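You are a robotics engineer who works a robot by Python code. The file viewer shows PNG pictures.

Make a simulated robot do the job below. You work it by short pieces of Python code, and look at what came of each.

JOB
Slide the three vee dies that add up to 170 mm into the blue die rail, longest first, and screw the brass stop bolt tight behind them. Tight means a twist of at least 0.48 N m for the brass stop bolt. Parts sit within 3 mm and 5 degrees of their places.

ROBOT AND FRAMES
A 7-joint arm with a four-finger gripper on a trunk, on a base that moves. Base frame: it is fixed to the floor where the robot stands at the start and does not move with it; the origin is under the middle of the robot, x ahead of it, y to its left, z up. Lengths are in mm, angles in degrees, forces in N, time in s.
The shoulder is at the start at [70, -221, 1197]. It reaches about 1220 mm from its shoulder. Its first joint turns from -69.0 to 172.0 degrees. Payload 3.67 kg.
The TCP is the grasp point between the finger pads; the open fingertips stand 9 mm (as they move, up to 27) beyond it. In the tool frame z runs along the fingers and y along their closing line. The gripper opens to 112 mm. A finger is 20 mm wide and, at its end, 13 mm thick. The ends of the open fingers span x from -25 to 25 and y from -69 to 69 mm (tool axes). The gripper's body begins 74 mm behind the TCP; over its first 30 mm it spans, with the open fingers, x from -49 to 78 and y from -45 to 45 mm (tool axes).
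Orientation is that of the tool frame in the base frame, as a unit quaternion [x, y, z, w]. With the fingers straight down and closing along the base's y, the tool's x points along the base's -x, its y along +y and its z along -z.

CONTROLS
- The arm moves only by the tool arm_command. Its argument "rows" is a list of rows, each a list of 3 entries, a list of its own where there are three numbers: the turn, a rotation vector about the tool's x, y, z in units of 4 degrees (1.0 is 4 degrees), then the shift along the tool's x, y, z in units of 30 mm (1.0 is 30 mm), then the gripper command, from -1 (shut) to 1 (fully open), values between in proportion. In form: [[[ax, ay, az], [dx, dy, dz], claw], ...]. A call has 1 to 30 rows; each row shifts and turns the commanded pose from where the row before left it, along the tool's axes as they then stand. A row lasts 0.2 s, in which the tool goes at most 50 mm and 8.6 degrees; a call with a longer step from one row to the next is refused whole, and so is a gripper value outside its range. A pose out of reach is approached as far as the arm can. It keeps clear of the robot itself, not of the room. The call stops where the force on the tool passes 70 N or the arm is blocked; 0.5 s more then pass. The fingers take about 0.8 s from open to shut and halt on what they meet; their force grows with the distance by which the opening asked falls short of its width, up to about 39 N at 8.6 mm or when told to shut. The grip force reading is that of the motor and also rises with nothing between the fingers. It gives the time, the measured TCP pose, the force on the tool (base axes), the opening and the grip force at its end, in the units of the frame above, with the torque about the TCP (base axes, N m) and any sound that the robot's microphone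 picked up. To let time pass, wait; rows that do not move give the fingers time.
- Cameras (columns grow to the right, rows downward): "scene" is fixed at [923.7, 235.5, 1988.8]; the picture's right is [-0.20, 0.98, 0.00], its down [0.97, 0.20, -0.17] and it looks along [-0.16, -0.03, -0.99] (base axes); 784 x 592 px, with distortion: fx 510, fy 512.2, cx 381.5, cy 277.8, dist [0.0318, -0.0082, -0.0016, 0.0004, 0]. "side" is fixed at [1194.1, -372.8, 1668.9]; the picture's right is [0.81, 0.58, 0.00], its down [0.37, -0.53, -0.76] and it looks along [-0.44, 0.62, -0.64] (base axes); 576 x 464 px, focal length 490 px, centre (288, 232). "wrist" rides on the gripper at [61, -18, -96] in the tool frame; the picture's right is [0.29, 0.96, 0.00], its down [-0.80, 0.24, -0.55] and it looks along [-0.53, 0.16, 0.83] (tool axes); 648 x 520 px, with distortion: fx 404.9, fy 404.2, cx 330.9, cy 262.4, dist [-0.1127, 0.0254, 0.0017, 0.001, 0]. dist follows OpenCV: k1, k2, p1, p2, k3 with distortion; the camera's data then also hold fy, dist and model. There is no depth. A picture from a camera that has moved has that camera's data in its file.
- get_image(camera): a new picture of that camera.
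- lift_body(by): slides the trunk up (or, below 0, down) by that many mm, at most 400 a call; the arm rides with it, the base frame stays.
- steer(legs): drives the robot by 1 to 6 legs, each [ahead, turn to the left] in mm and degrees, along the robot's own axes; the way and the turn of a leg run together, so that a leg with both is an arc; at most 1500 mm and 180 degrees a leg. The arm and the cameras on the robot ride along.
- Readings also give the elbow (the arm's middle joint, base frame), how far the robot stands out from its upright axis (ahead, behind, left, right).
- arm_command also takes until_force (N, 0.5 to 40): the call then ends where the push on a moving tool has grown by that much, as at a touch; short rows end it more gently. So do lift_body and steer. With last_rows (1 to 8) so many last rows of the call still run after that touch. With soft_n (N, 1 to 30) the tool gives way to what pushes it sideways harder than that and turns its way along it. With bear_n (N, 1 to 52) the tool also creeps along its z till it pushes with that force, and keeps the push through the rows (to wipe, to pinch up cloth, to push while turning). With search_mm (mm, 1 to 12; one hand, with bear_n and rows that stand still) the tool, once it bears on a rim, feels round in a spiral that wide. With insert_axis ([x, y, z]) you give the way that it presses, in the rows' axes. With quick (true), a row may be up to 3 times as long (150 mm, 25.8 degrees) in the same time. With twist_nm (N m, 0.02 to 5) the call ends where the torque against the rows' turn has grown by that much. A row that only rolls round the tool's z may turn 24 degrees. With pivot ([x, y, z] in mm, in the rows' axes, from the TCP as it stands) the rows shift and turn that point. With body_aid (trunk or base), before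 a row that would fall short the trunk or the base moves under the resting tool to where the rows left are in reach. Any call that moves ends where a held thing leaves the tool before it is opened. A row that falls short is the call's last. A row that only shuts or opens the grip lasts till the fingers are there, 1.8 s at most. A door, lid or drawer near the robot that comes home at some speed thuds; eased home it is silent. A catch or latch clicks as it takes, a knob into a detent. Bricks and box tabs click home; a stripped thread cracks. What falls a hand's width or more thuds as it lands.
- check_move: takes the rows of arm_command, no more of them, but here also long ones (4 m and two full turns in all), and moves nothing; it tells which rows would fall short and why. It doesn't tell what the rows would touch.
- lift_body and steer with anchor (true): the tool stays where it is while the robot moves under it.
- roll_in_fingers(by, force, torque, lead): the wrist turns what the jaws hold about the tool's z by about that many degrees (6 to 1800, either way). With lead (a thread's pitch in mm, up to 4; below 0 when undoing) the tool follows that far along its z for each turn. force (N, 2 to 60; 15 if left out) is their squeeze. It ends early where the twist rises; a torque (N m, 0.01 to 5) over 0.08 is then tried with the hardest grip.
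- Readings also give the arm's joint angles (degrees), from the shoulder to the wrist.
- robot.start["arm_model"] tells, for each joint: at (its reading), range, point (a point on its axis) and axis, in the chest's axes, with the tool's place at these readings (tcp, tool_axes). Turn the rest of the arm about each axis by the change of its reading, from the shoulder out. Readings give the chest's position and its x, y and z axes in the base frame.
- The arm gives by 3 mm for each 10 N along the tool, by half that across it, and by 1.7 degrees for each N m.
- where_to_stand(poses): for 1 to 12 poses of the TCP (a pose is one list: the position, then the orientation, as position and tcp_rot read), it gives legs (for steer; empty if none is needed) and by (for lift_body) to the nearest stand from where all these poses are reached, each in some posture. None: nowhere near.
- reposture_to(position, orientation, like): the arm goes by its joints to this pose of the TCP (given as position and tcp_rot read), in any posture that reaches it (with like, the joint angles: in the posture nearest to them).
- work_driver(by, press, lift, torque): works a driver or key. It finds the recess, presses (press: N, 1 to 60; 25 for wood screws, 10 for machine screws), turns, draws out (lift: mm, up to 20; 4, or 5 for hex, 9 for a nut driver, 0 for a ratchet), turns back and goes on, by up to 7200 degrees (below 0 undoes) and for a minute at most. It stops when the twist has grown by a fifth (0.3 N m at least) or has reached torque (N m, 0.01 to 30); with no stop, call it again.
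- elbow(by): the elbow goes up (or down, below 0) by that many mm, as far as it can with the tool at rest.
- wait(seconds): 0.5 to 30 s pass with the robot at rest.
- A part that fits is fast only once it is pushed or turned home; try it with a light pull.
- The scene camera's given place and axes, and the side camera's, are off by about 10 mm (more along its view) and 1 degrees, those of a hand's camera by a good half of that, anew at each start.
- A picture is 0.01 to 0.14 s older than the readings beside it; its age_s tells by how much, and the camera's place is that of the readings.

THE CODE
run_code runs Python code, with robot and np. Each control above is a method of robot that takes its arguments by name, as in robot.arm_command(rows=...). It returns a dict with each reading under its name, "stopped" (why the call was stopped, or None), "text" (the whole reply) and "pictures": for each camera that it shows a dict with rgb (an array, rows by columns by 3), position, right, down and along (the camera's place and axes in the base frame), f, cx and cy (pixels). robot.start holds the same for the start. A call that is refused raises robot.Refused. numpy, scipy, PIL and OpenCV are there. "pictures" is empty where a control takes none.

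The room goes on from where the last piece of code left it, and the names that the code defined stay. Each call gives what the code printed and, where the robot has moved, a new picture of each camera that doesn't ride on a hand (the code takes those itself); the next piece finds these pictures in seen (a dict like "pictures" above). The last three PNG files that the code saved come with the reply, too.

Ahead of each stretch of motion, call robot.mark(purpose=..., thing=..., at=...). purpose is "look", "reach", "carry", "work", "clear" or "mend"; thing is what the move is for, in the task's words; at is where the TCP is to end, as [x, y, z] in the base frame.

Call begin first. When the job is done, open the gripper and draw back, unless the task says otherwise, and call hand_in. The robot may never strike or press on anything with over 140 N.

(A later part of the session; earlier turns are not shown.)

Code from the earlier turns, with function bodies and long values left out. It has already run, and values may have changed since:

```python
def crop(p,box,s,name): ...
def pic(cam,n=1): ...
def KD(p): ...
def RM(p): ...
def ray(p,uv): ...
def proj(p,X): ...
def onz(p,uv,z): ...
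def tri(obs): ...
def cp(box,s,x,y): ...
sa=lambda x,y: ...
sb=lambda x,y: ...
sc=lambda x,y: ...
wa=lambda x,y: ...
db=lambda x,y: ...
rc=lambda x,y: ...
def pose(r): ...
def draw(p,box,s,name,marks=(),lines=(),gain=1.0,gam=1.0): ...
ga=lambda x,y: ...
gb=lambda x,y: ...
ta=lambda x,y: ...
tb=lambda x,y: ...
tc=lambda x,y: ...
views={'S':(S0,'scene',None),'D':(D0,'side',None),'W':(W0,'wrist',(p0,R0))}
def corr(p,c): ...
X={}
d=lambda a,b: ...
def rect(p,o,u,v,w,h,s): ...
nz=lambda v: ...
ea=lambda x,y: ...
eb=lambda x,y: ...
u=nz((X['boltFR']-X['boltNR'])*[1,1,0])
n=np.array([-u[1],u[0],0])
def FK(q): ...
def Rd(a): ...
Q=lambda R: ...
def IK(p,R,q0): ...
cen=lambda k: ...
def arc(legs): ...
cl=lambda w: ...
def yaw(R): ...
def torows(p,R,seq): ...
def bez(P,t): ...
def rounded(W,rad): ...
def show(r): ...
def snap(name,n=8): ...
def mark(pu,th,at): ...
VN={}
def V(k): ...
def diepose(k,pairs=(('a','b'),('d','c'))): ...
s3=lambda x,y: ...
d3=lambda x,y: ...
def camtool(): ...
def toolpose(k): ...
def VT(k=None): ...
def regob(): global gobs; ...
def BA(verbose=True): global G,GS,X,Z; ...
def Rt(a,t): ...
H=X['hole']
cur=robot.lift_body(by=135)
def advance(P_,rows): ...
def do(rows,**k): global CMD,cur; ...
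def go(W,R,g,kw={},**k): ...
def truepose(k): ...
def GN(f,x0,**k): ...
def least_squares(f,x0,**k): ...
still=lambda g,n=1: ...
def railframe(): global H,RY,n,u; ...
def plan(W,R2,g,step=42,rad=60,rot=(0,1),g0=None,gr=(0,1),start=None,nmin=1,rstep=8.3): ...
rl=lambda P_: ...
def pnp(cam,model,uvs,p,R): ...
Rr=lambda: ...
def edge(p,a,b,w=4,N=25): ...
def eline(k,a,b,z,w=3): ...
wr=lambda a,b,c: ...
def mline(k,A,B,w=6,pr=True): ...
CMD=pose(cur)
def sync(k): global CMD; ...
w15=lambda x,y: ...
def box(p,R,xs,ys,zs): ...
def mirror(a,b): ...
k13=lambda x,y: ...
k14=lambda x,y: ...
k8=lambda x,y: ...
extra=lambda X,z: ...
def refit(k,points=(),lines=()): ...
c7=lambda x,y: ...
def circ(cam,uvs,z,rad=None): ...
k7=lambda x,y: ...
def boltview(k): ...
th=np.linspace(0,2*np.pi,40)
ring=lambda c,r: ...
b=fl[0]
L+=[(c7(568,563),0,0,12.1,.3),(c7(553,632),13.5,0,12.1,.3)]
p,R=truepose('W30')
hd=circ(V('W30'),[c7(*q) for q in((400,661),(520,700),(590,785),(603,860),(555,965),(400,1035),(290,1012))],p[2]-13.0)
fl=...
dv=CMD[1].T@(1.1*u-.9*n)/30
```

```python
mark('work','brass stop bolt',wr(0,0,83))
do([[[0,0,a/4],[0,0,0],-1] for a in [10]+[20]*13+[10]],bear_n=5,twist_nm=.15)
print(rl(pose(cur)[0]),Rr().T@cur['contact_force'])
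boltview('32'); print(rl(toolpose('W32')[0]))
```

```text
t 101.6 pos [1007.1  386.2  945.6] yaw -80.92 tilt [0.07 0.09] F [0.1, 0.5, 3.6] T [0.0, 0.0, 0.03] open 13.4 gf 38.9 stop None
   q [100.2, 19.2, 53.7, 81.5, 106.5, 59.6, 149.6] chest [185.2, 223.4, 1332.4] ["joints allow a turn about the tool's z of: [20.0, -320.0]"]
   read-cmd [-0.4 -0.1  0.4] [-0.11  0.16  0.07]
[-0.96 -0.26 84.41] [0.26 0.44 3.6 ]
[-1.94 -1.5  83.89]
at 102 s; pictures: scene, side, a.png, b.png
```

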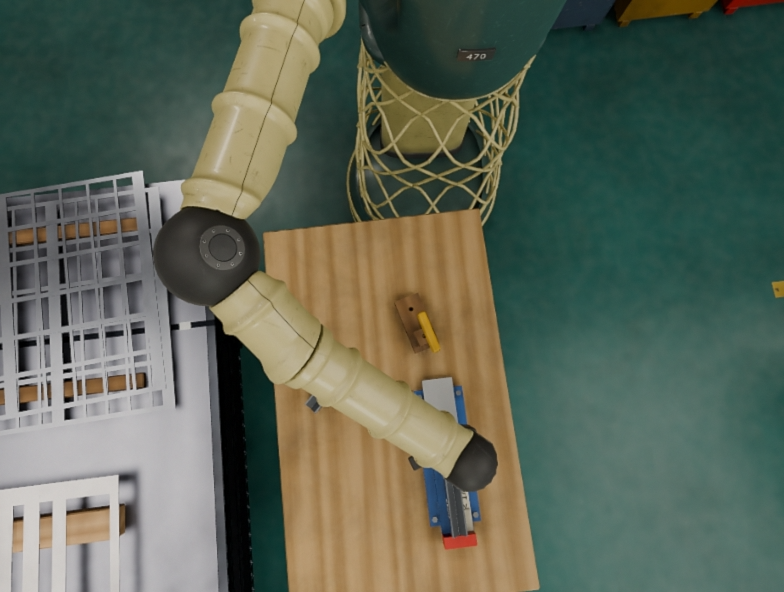

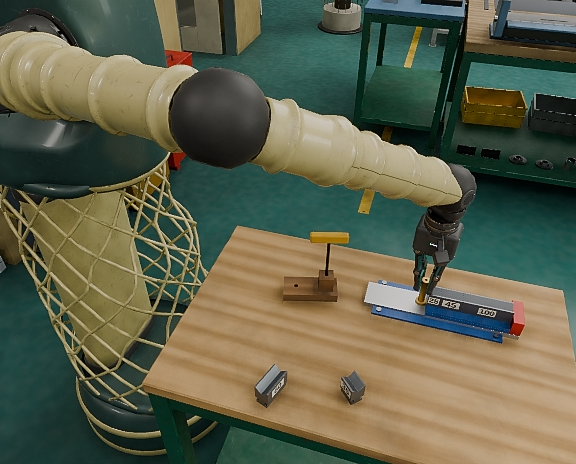

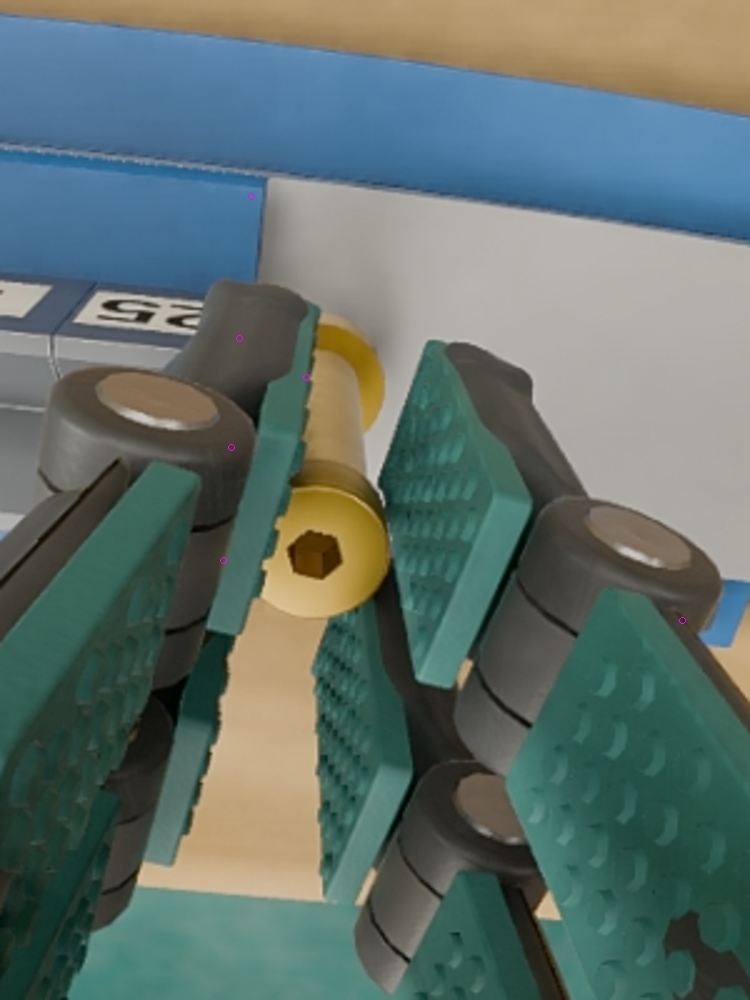

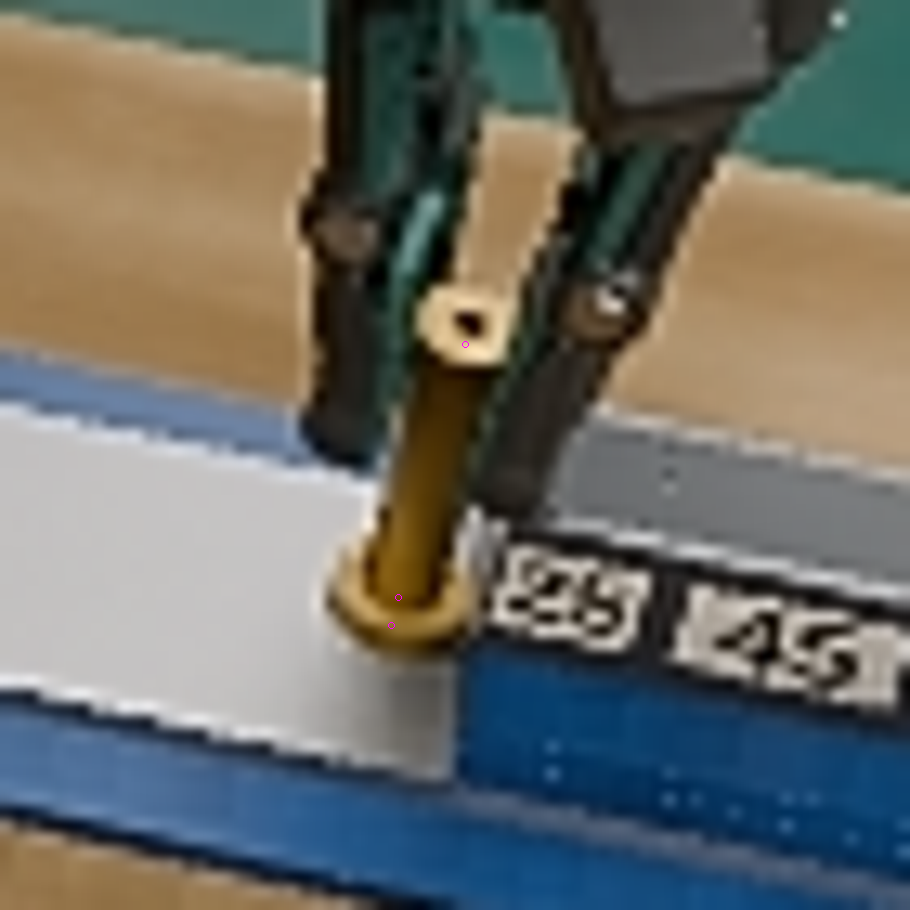

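```python
mark('work','brass stop bolt',wr(0,0,80))
try:
    cur=robot.roll_in_fingers(by=1800,force=20,torque=0.62,lead=1.25); print(cur['text']); CMD=pose(cur)
    print(rl(pose(cur)[0])); boltview('33'); print(rl(toolpose('W33')[0]))
except robot.Refused as ex: print('refused',ex)
```

```text
clock: 155.5
position: [1007.9, 387.1, 939.3]
tcp_rot: [0.877, 0.48, -0.005, -0.006]
contact_force: [0.3, 1.0, -1.0]
mean force: [-0.49, 0.19, 0.17]
wrist_torque: [0.03, 0.0, 0.01]
opening: 22.4
gripper_force: 0.0
joint angles: [97.1, 20.8, 58.3, 80.8, 103.4, 62.6, 11.3]
elbow: [826.3, -3.7, 1374.5]
trunk travel left (down, up): [-781.0, 59.0]
robot x, y, heading: [184.8, 223.4, 13.7]
stands out: [906.0, 280.0, 300.0, 475.0]
chest position: [185.4, 223.4, 1332.5]
chest axes: [[0.97, 0.2431, -0.0002], [-0.2431, 0.97, 0.0002], [0.0002, -0.0002, 1.0]]
fingers rolled: 1181.0
strokes: 9
stopped: the twist at the wrist rose to the torque asked for
[ 0.09  0.33 78.11]
[-0.26 -1.35 78.3 ]
at 156 s; pictures: scene, side, a.png, b.png
```

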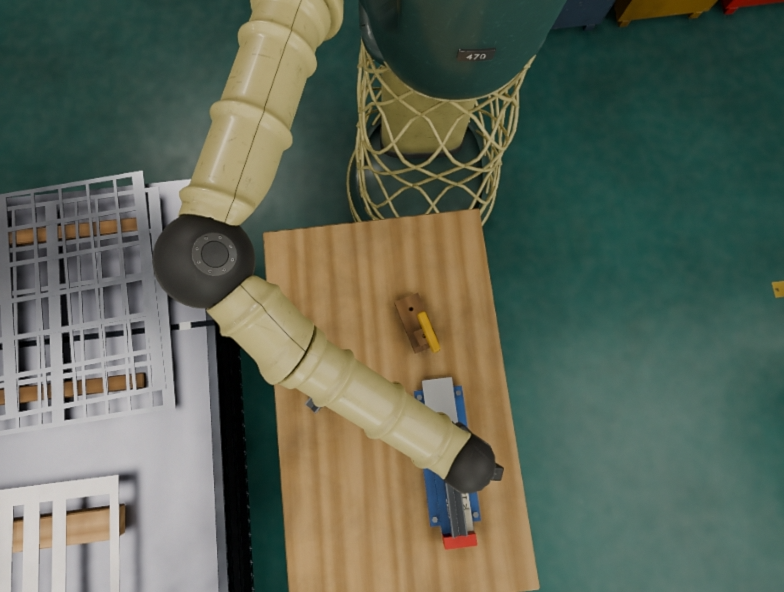

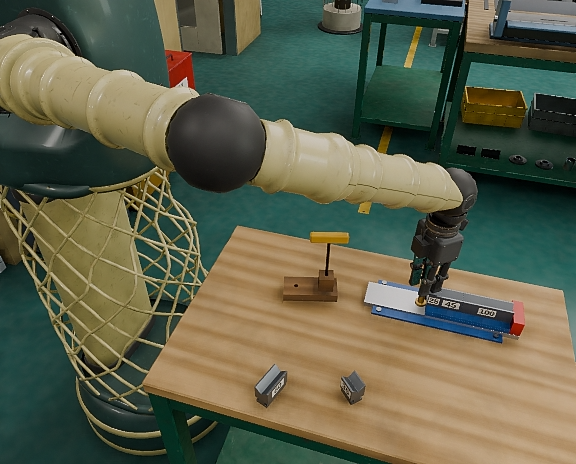

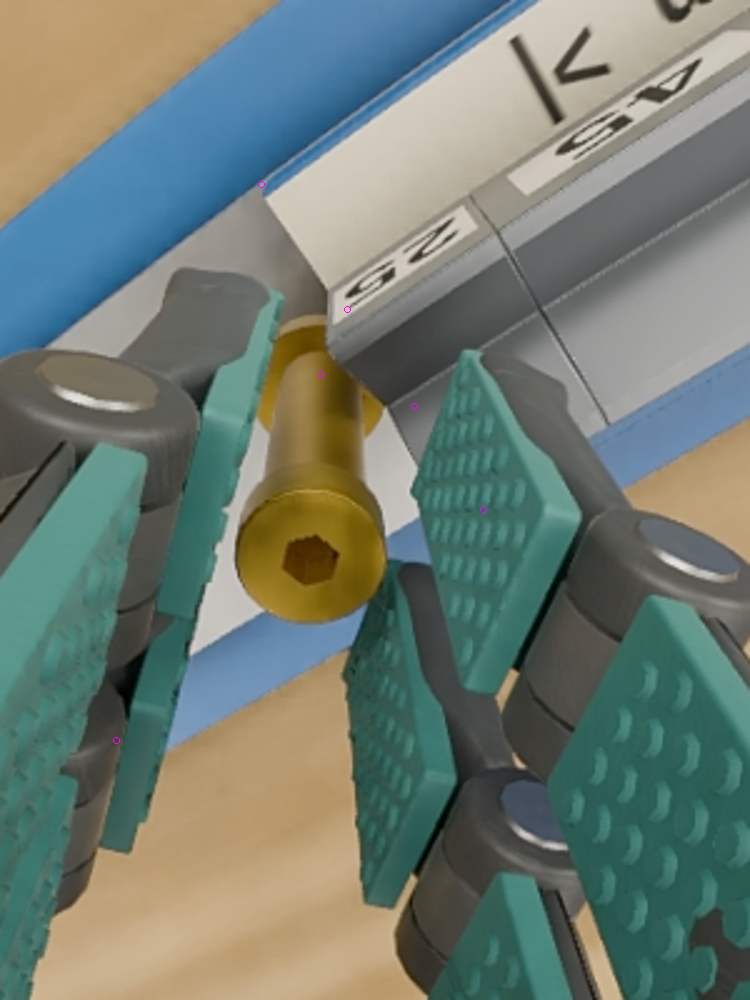

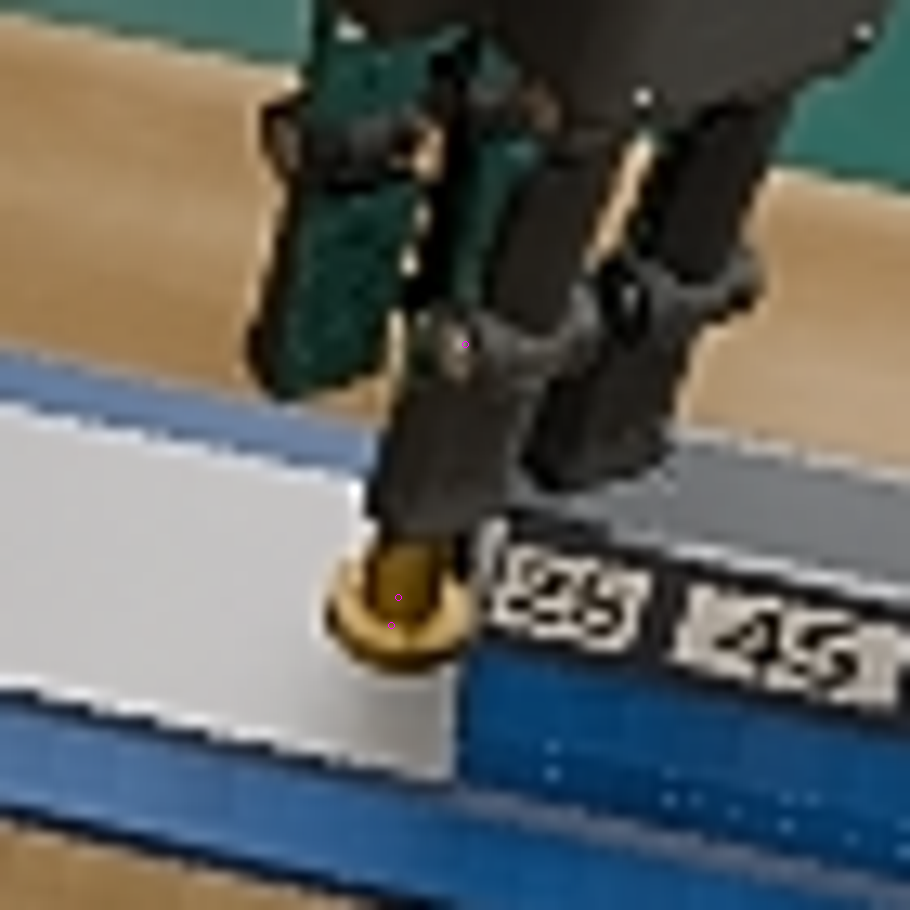

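```python
draw(V('W33'),(285,185,365,260),11,'c.png',gam=.6)
mark('work','brass stop bolt',CMD[0])
do(still(-1))
snap('W34',5); draw(V('W34'),(285,185,365,260),11,'a.png',gam=.6)
do([[[0,0,.5/4],[0,0,0],-1]]*16,twist_nm=.56); print(cur['text'])
snap('W35',5); draw(V('W35'),(285,185,365,260),11,'b.png',gam=.6)
```

```text
t 156.1 pos [1007.6  387.4  939.2] yaw 57.49 tilt [-0.83  0.33] F [-0.5, -0.5, 0.9] T [0.02, 0.01, 0.04] open 13.8 gf 39.1 stop None
   q [97.0, 20.7, 58.3, 80.8, 103.4, 62.6, 11.2] chest [185.3, 223.4, 1332.5] ['mean force: [-0.76, -0.6, 0.08]', "joints allow a turn about the tool's z of: [190.0, -180.0]"]
   read-cmd [-0.3  0.3 -0.1] [ 0.  -0.   0.1]
t 157.7 pos [1007.6  387.4  939.2] yaw 56.82 tilt [-0.78  0.49] F [-0.6, 1.7, 1.2] T [0.0, 0.02, 0.11] open 13.8 gf 39.1 stop stopped in row 5: the torque grew by the amount asked; the commanded pose is now the measured one
   q [97.1, 20.8, 58.3, 80.8, 103.4, 62.5, 11.9] chest [185.3, 223.5, 1332.5] ["joints allow a turn about the tool's z of: [190.0, -180.0]", 'stopped in row 5: the torque grew by the amount asked; the commanded pose is now the measured one']
   read-cmd [-0.3  0.3 -0.1] [ 0.26 -0.1   7.43]
clock: 157.7
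position: [1007.6, 387.4, 939.2]
tcp_rot: [0.88, 0.476, -0.004, -0.007]
contact_force: [-0.6, 1.7, 1.2]
wrist_torque: [0.0, 0.02, 0.11]
opening: 13.8
gripper_force: 39.1
joint angles: [97.1, 20.8, 58.3, 80.8, 103.4, 62.5, 11.9]
elbow: [826.3, -3.7, 1374.5]
joints allow a turn about the tool's z of: [190.0, -180.0]
trunk travel left (down, up): [-781.0, 59.0]
robot x, y, heading: [184.8, 223.4, 13.7]
stands out: [906.0, 280.0, 300.0, 475.0]
chest position: [185.3, 223.5, 1332.5]
chest axes: [[0.97, 0.2432, -0.0001], [-0.2432, 0.97, 0.0002], [0.0002, -0.0002, 1.0]]
stopped in row 5: the torque grew by the amount asked; the commanded pose is now the measured one
at 158 s; pictures: scene, side, c.png, a.png, b.png
```

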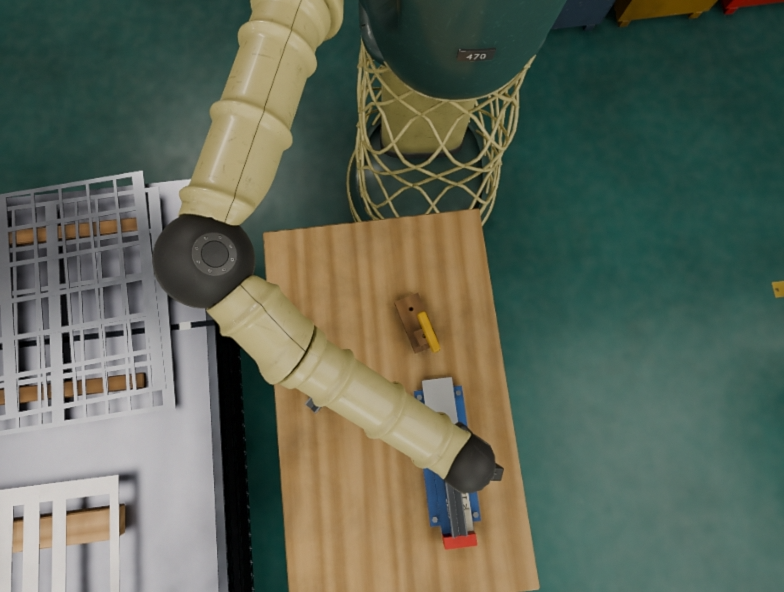

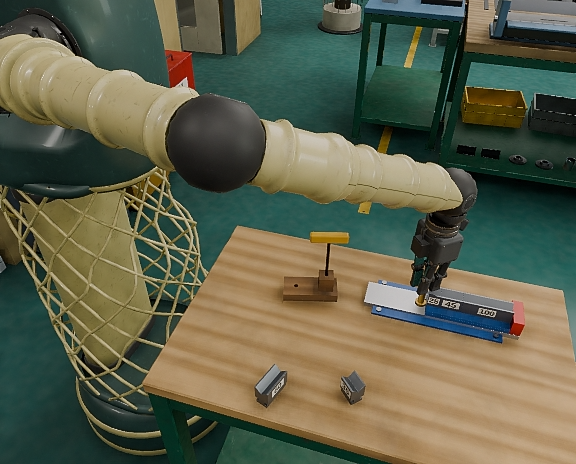

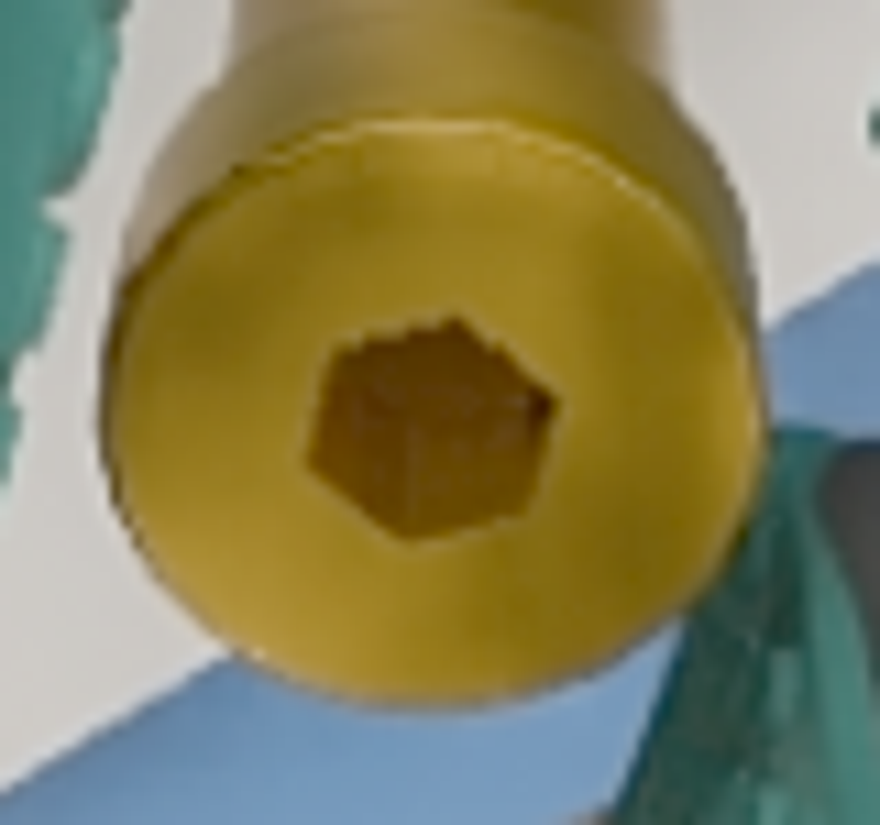

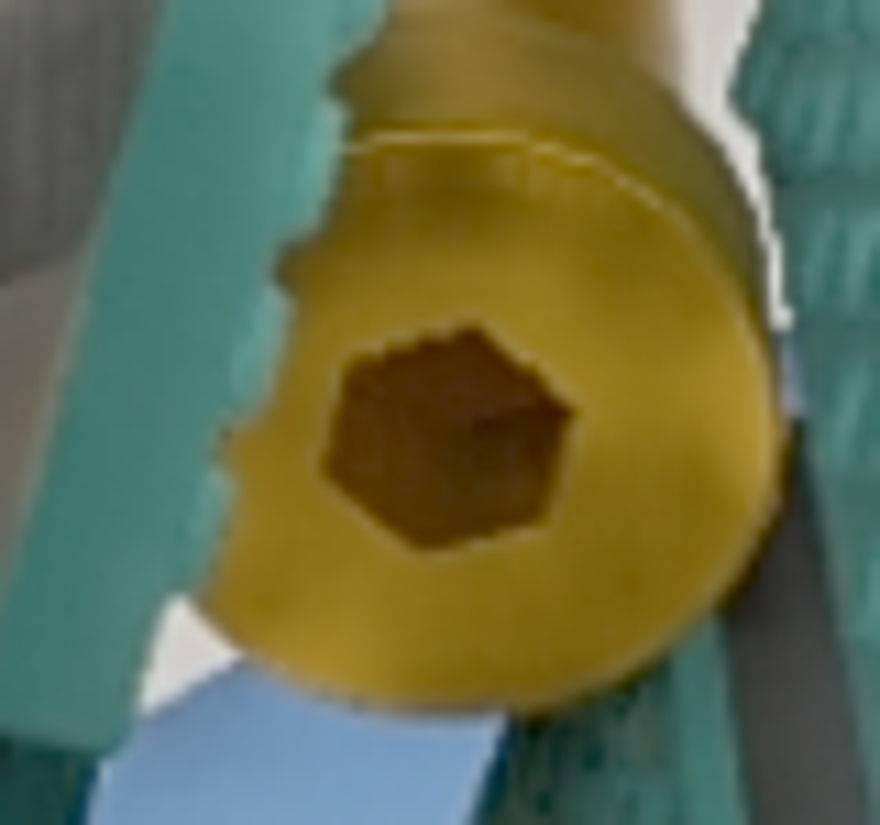

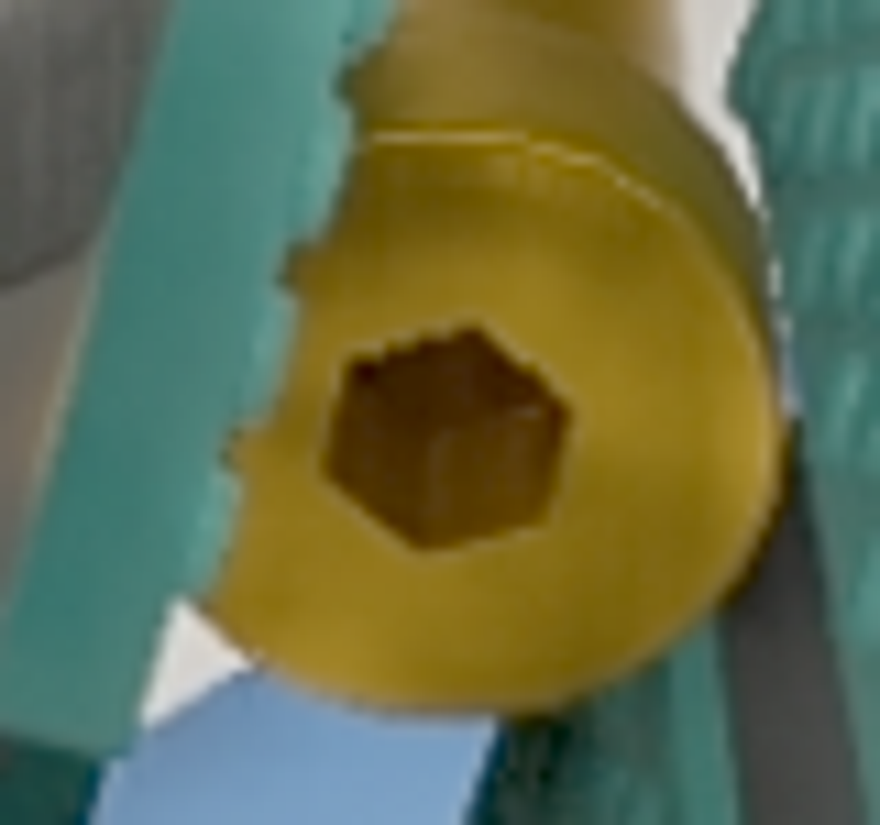

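```python
CMD=pose(cur); tgt=CMD[0]+[-25,-10,150]
mark('clear','brass stop bolt',tgt)
rows=still(cl(45))+plan([CMD[0]+[0,0,60],tgt],CMD[1],1,g0=cl(45),gr=(.1,.9),start=CMD,step=35)
do(rows)
views['Se']=(pic('scene',5),'scene',None); views['De']=(pic('side',5),'side',None); snap('We')
draw(V('De'),(350,255,545,355),7,'a.png',[H+[0,0,7],H+[0,0,67.4]]+[wr(a,-15,46) for a in(12.3,37.3,82.3,182.3)])
draw(V('We'),(0,0,648,520),2,'b.png',[H+[0,0,67.4]]+[wr(a,s,46) for a in(12.3,37.3,82.3,182.3) for s in(15,-15)],gam=.7)
draw(V('De'),(230,215,400,420),5,'c.png',[X[k] for k in X if k[:2] in('60','35','ke','bl')])
```

```text
t 159.9 pos [ 982.5  377.7 1089.6] yaw 56.87 tilt [-0.94  0.53] F [-0.6, -0.5, -0.4] T [0.0, 0.01, 0.01] open 112.0 gf 0.0 stop None
   q [107.6, 24.7, 61.5, 88.9, 108.5, 70.0, 14.0] chest [185.3, 223.5, 1332.4] ["joints allow a turn about the tool's z of: [190.0, -180.0]"]
   read-cmd [-0.1  0.3  0.4] [0.05 0.16 0.05]
at 160 s; pictures: scene, side, a.png, b.png, c.png
```

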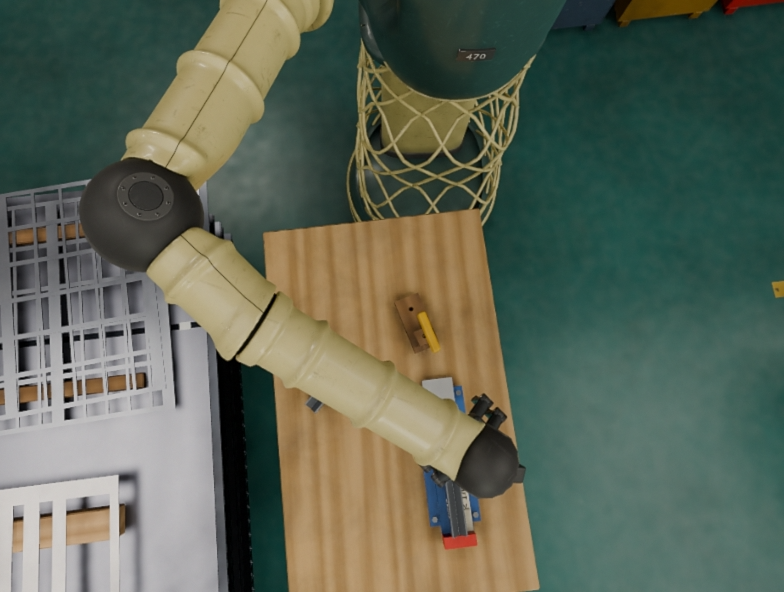

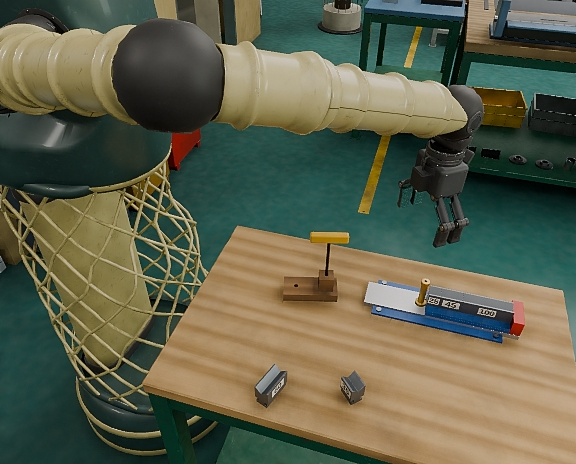

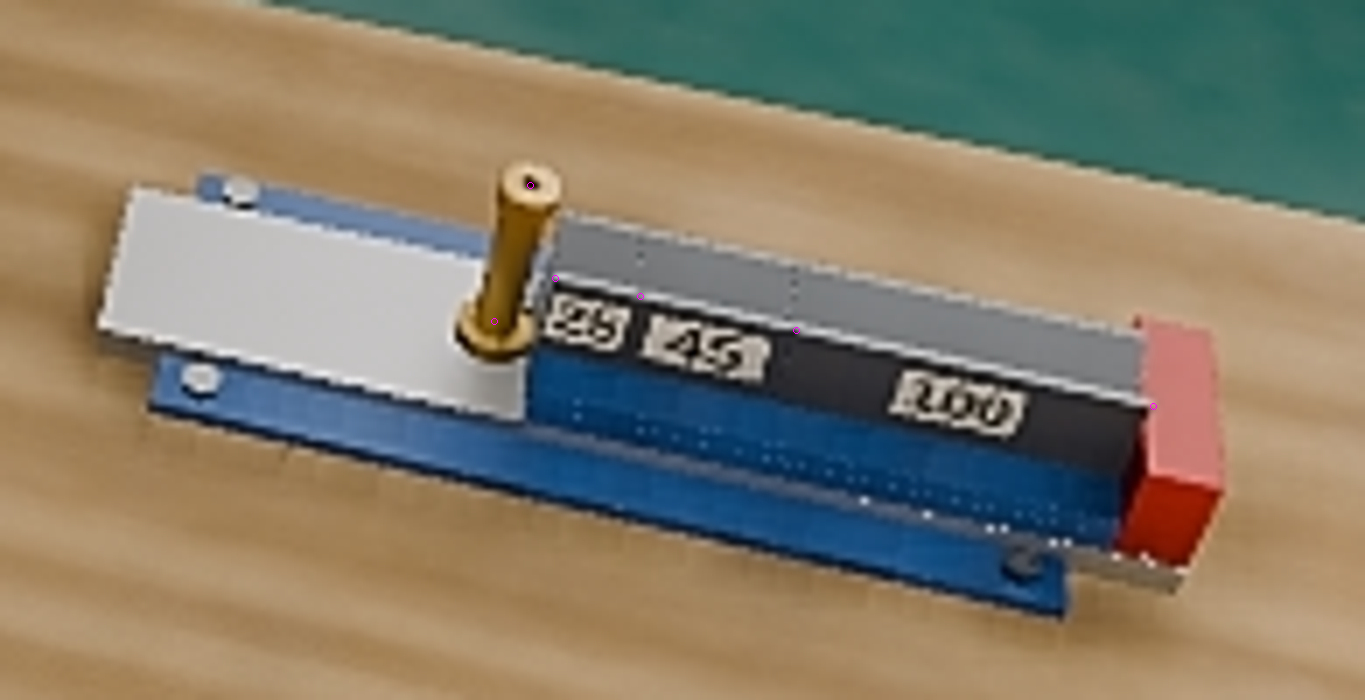

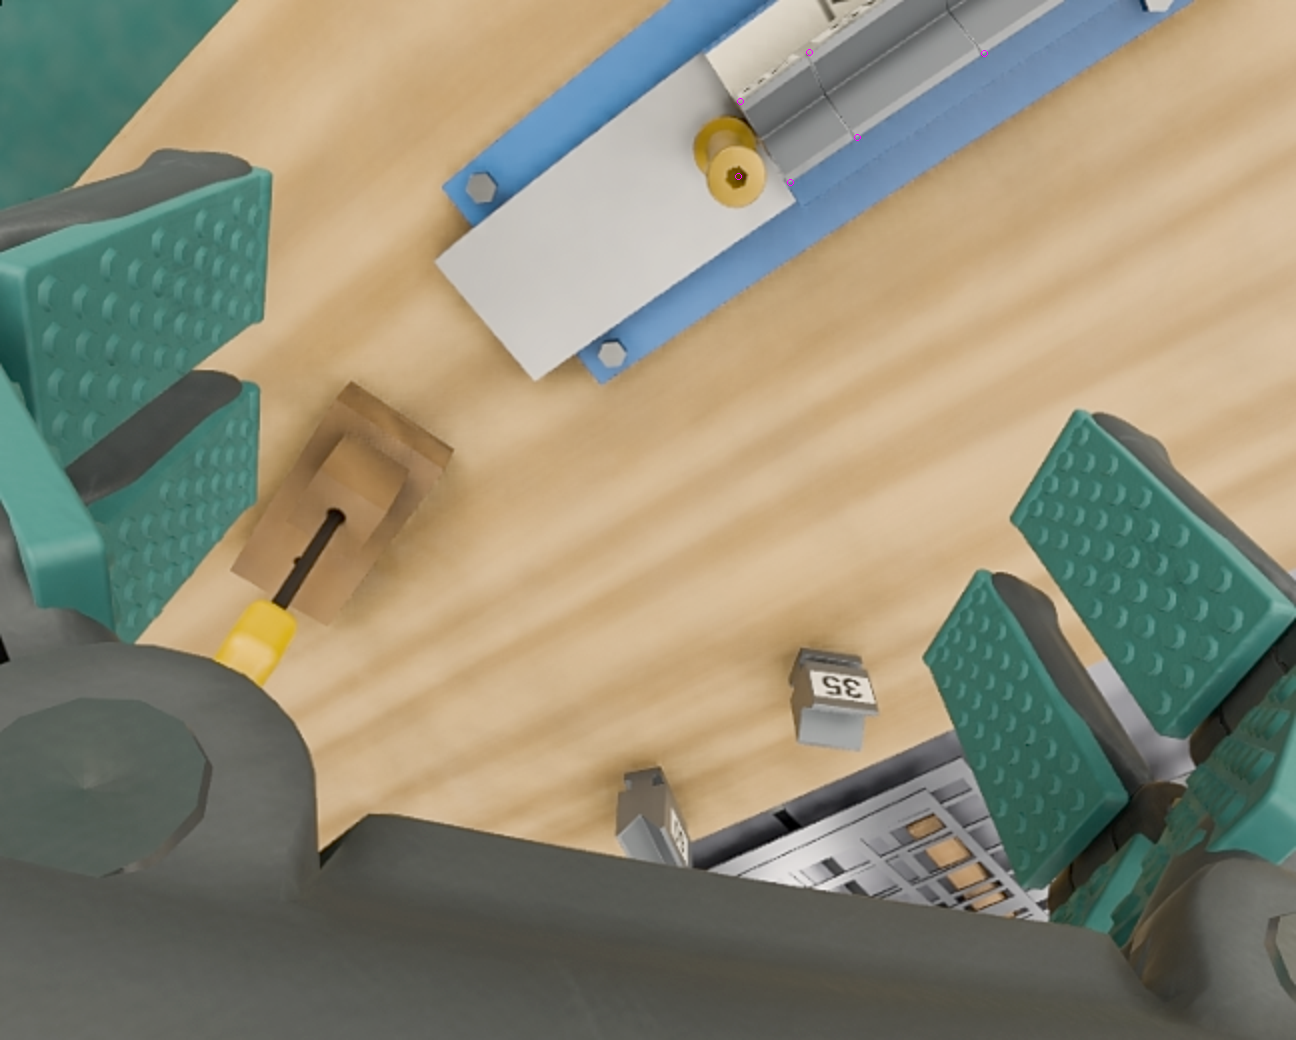

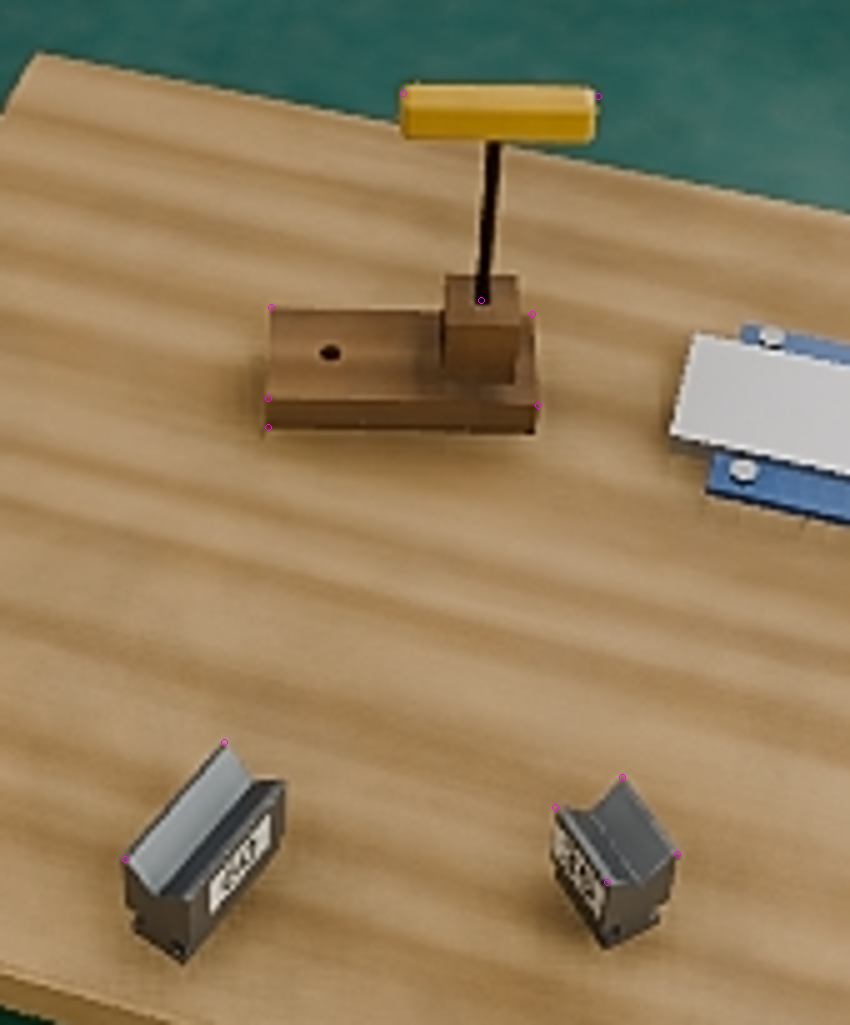

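Request:
hand_in()

```text
Handed in.
```

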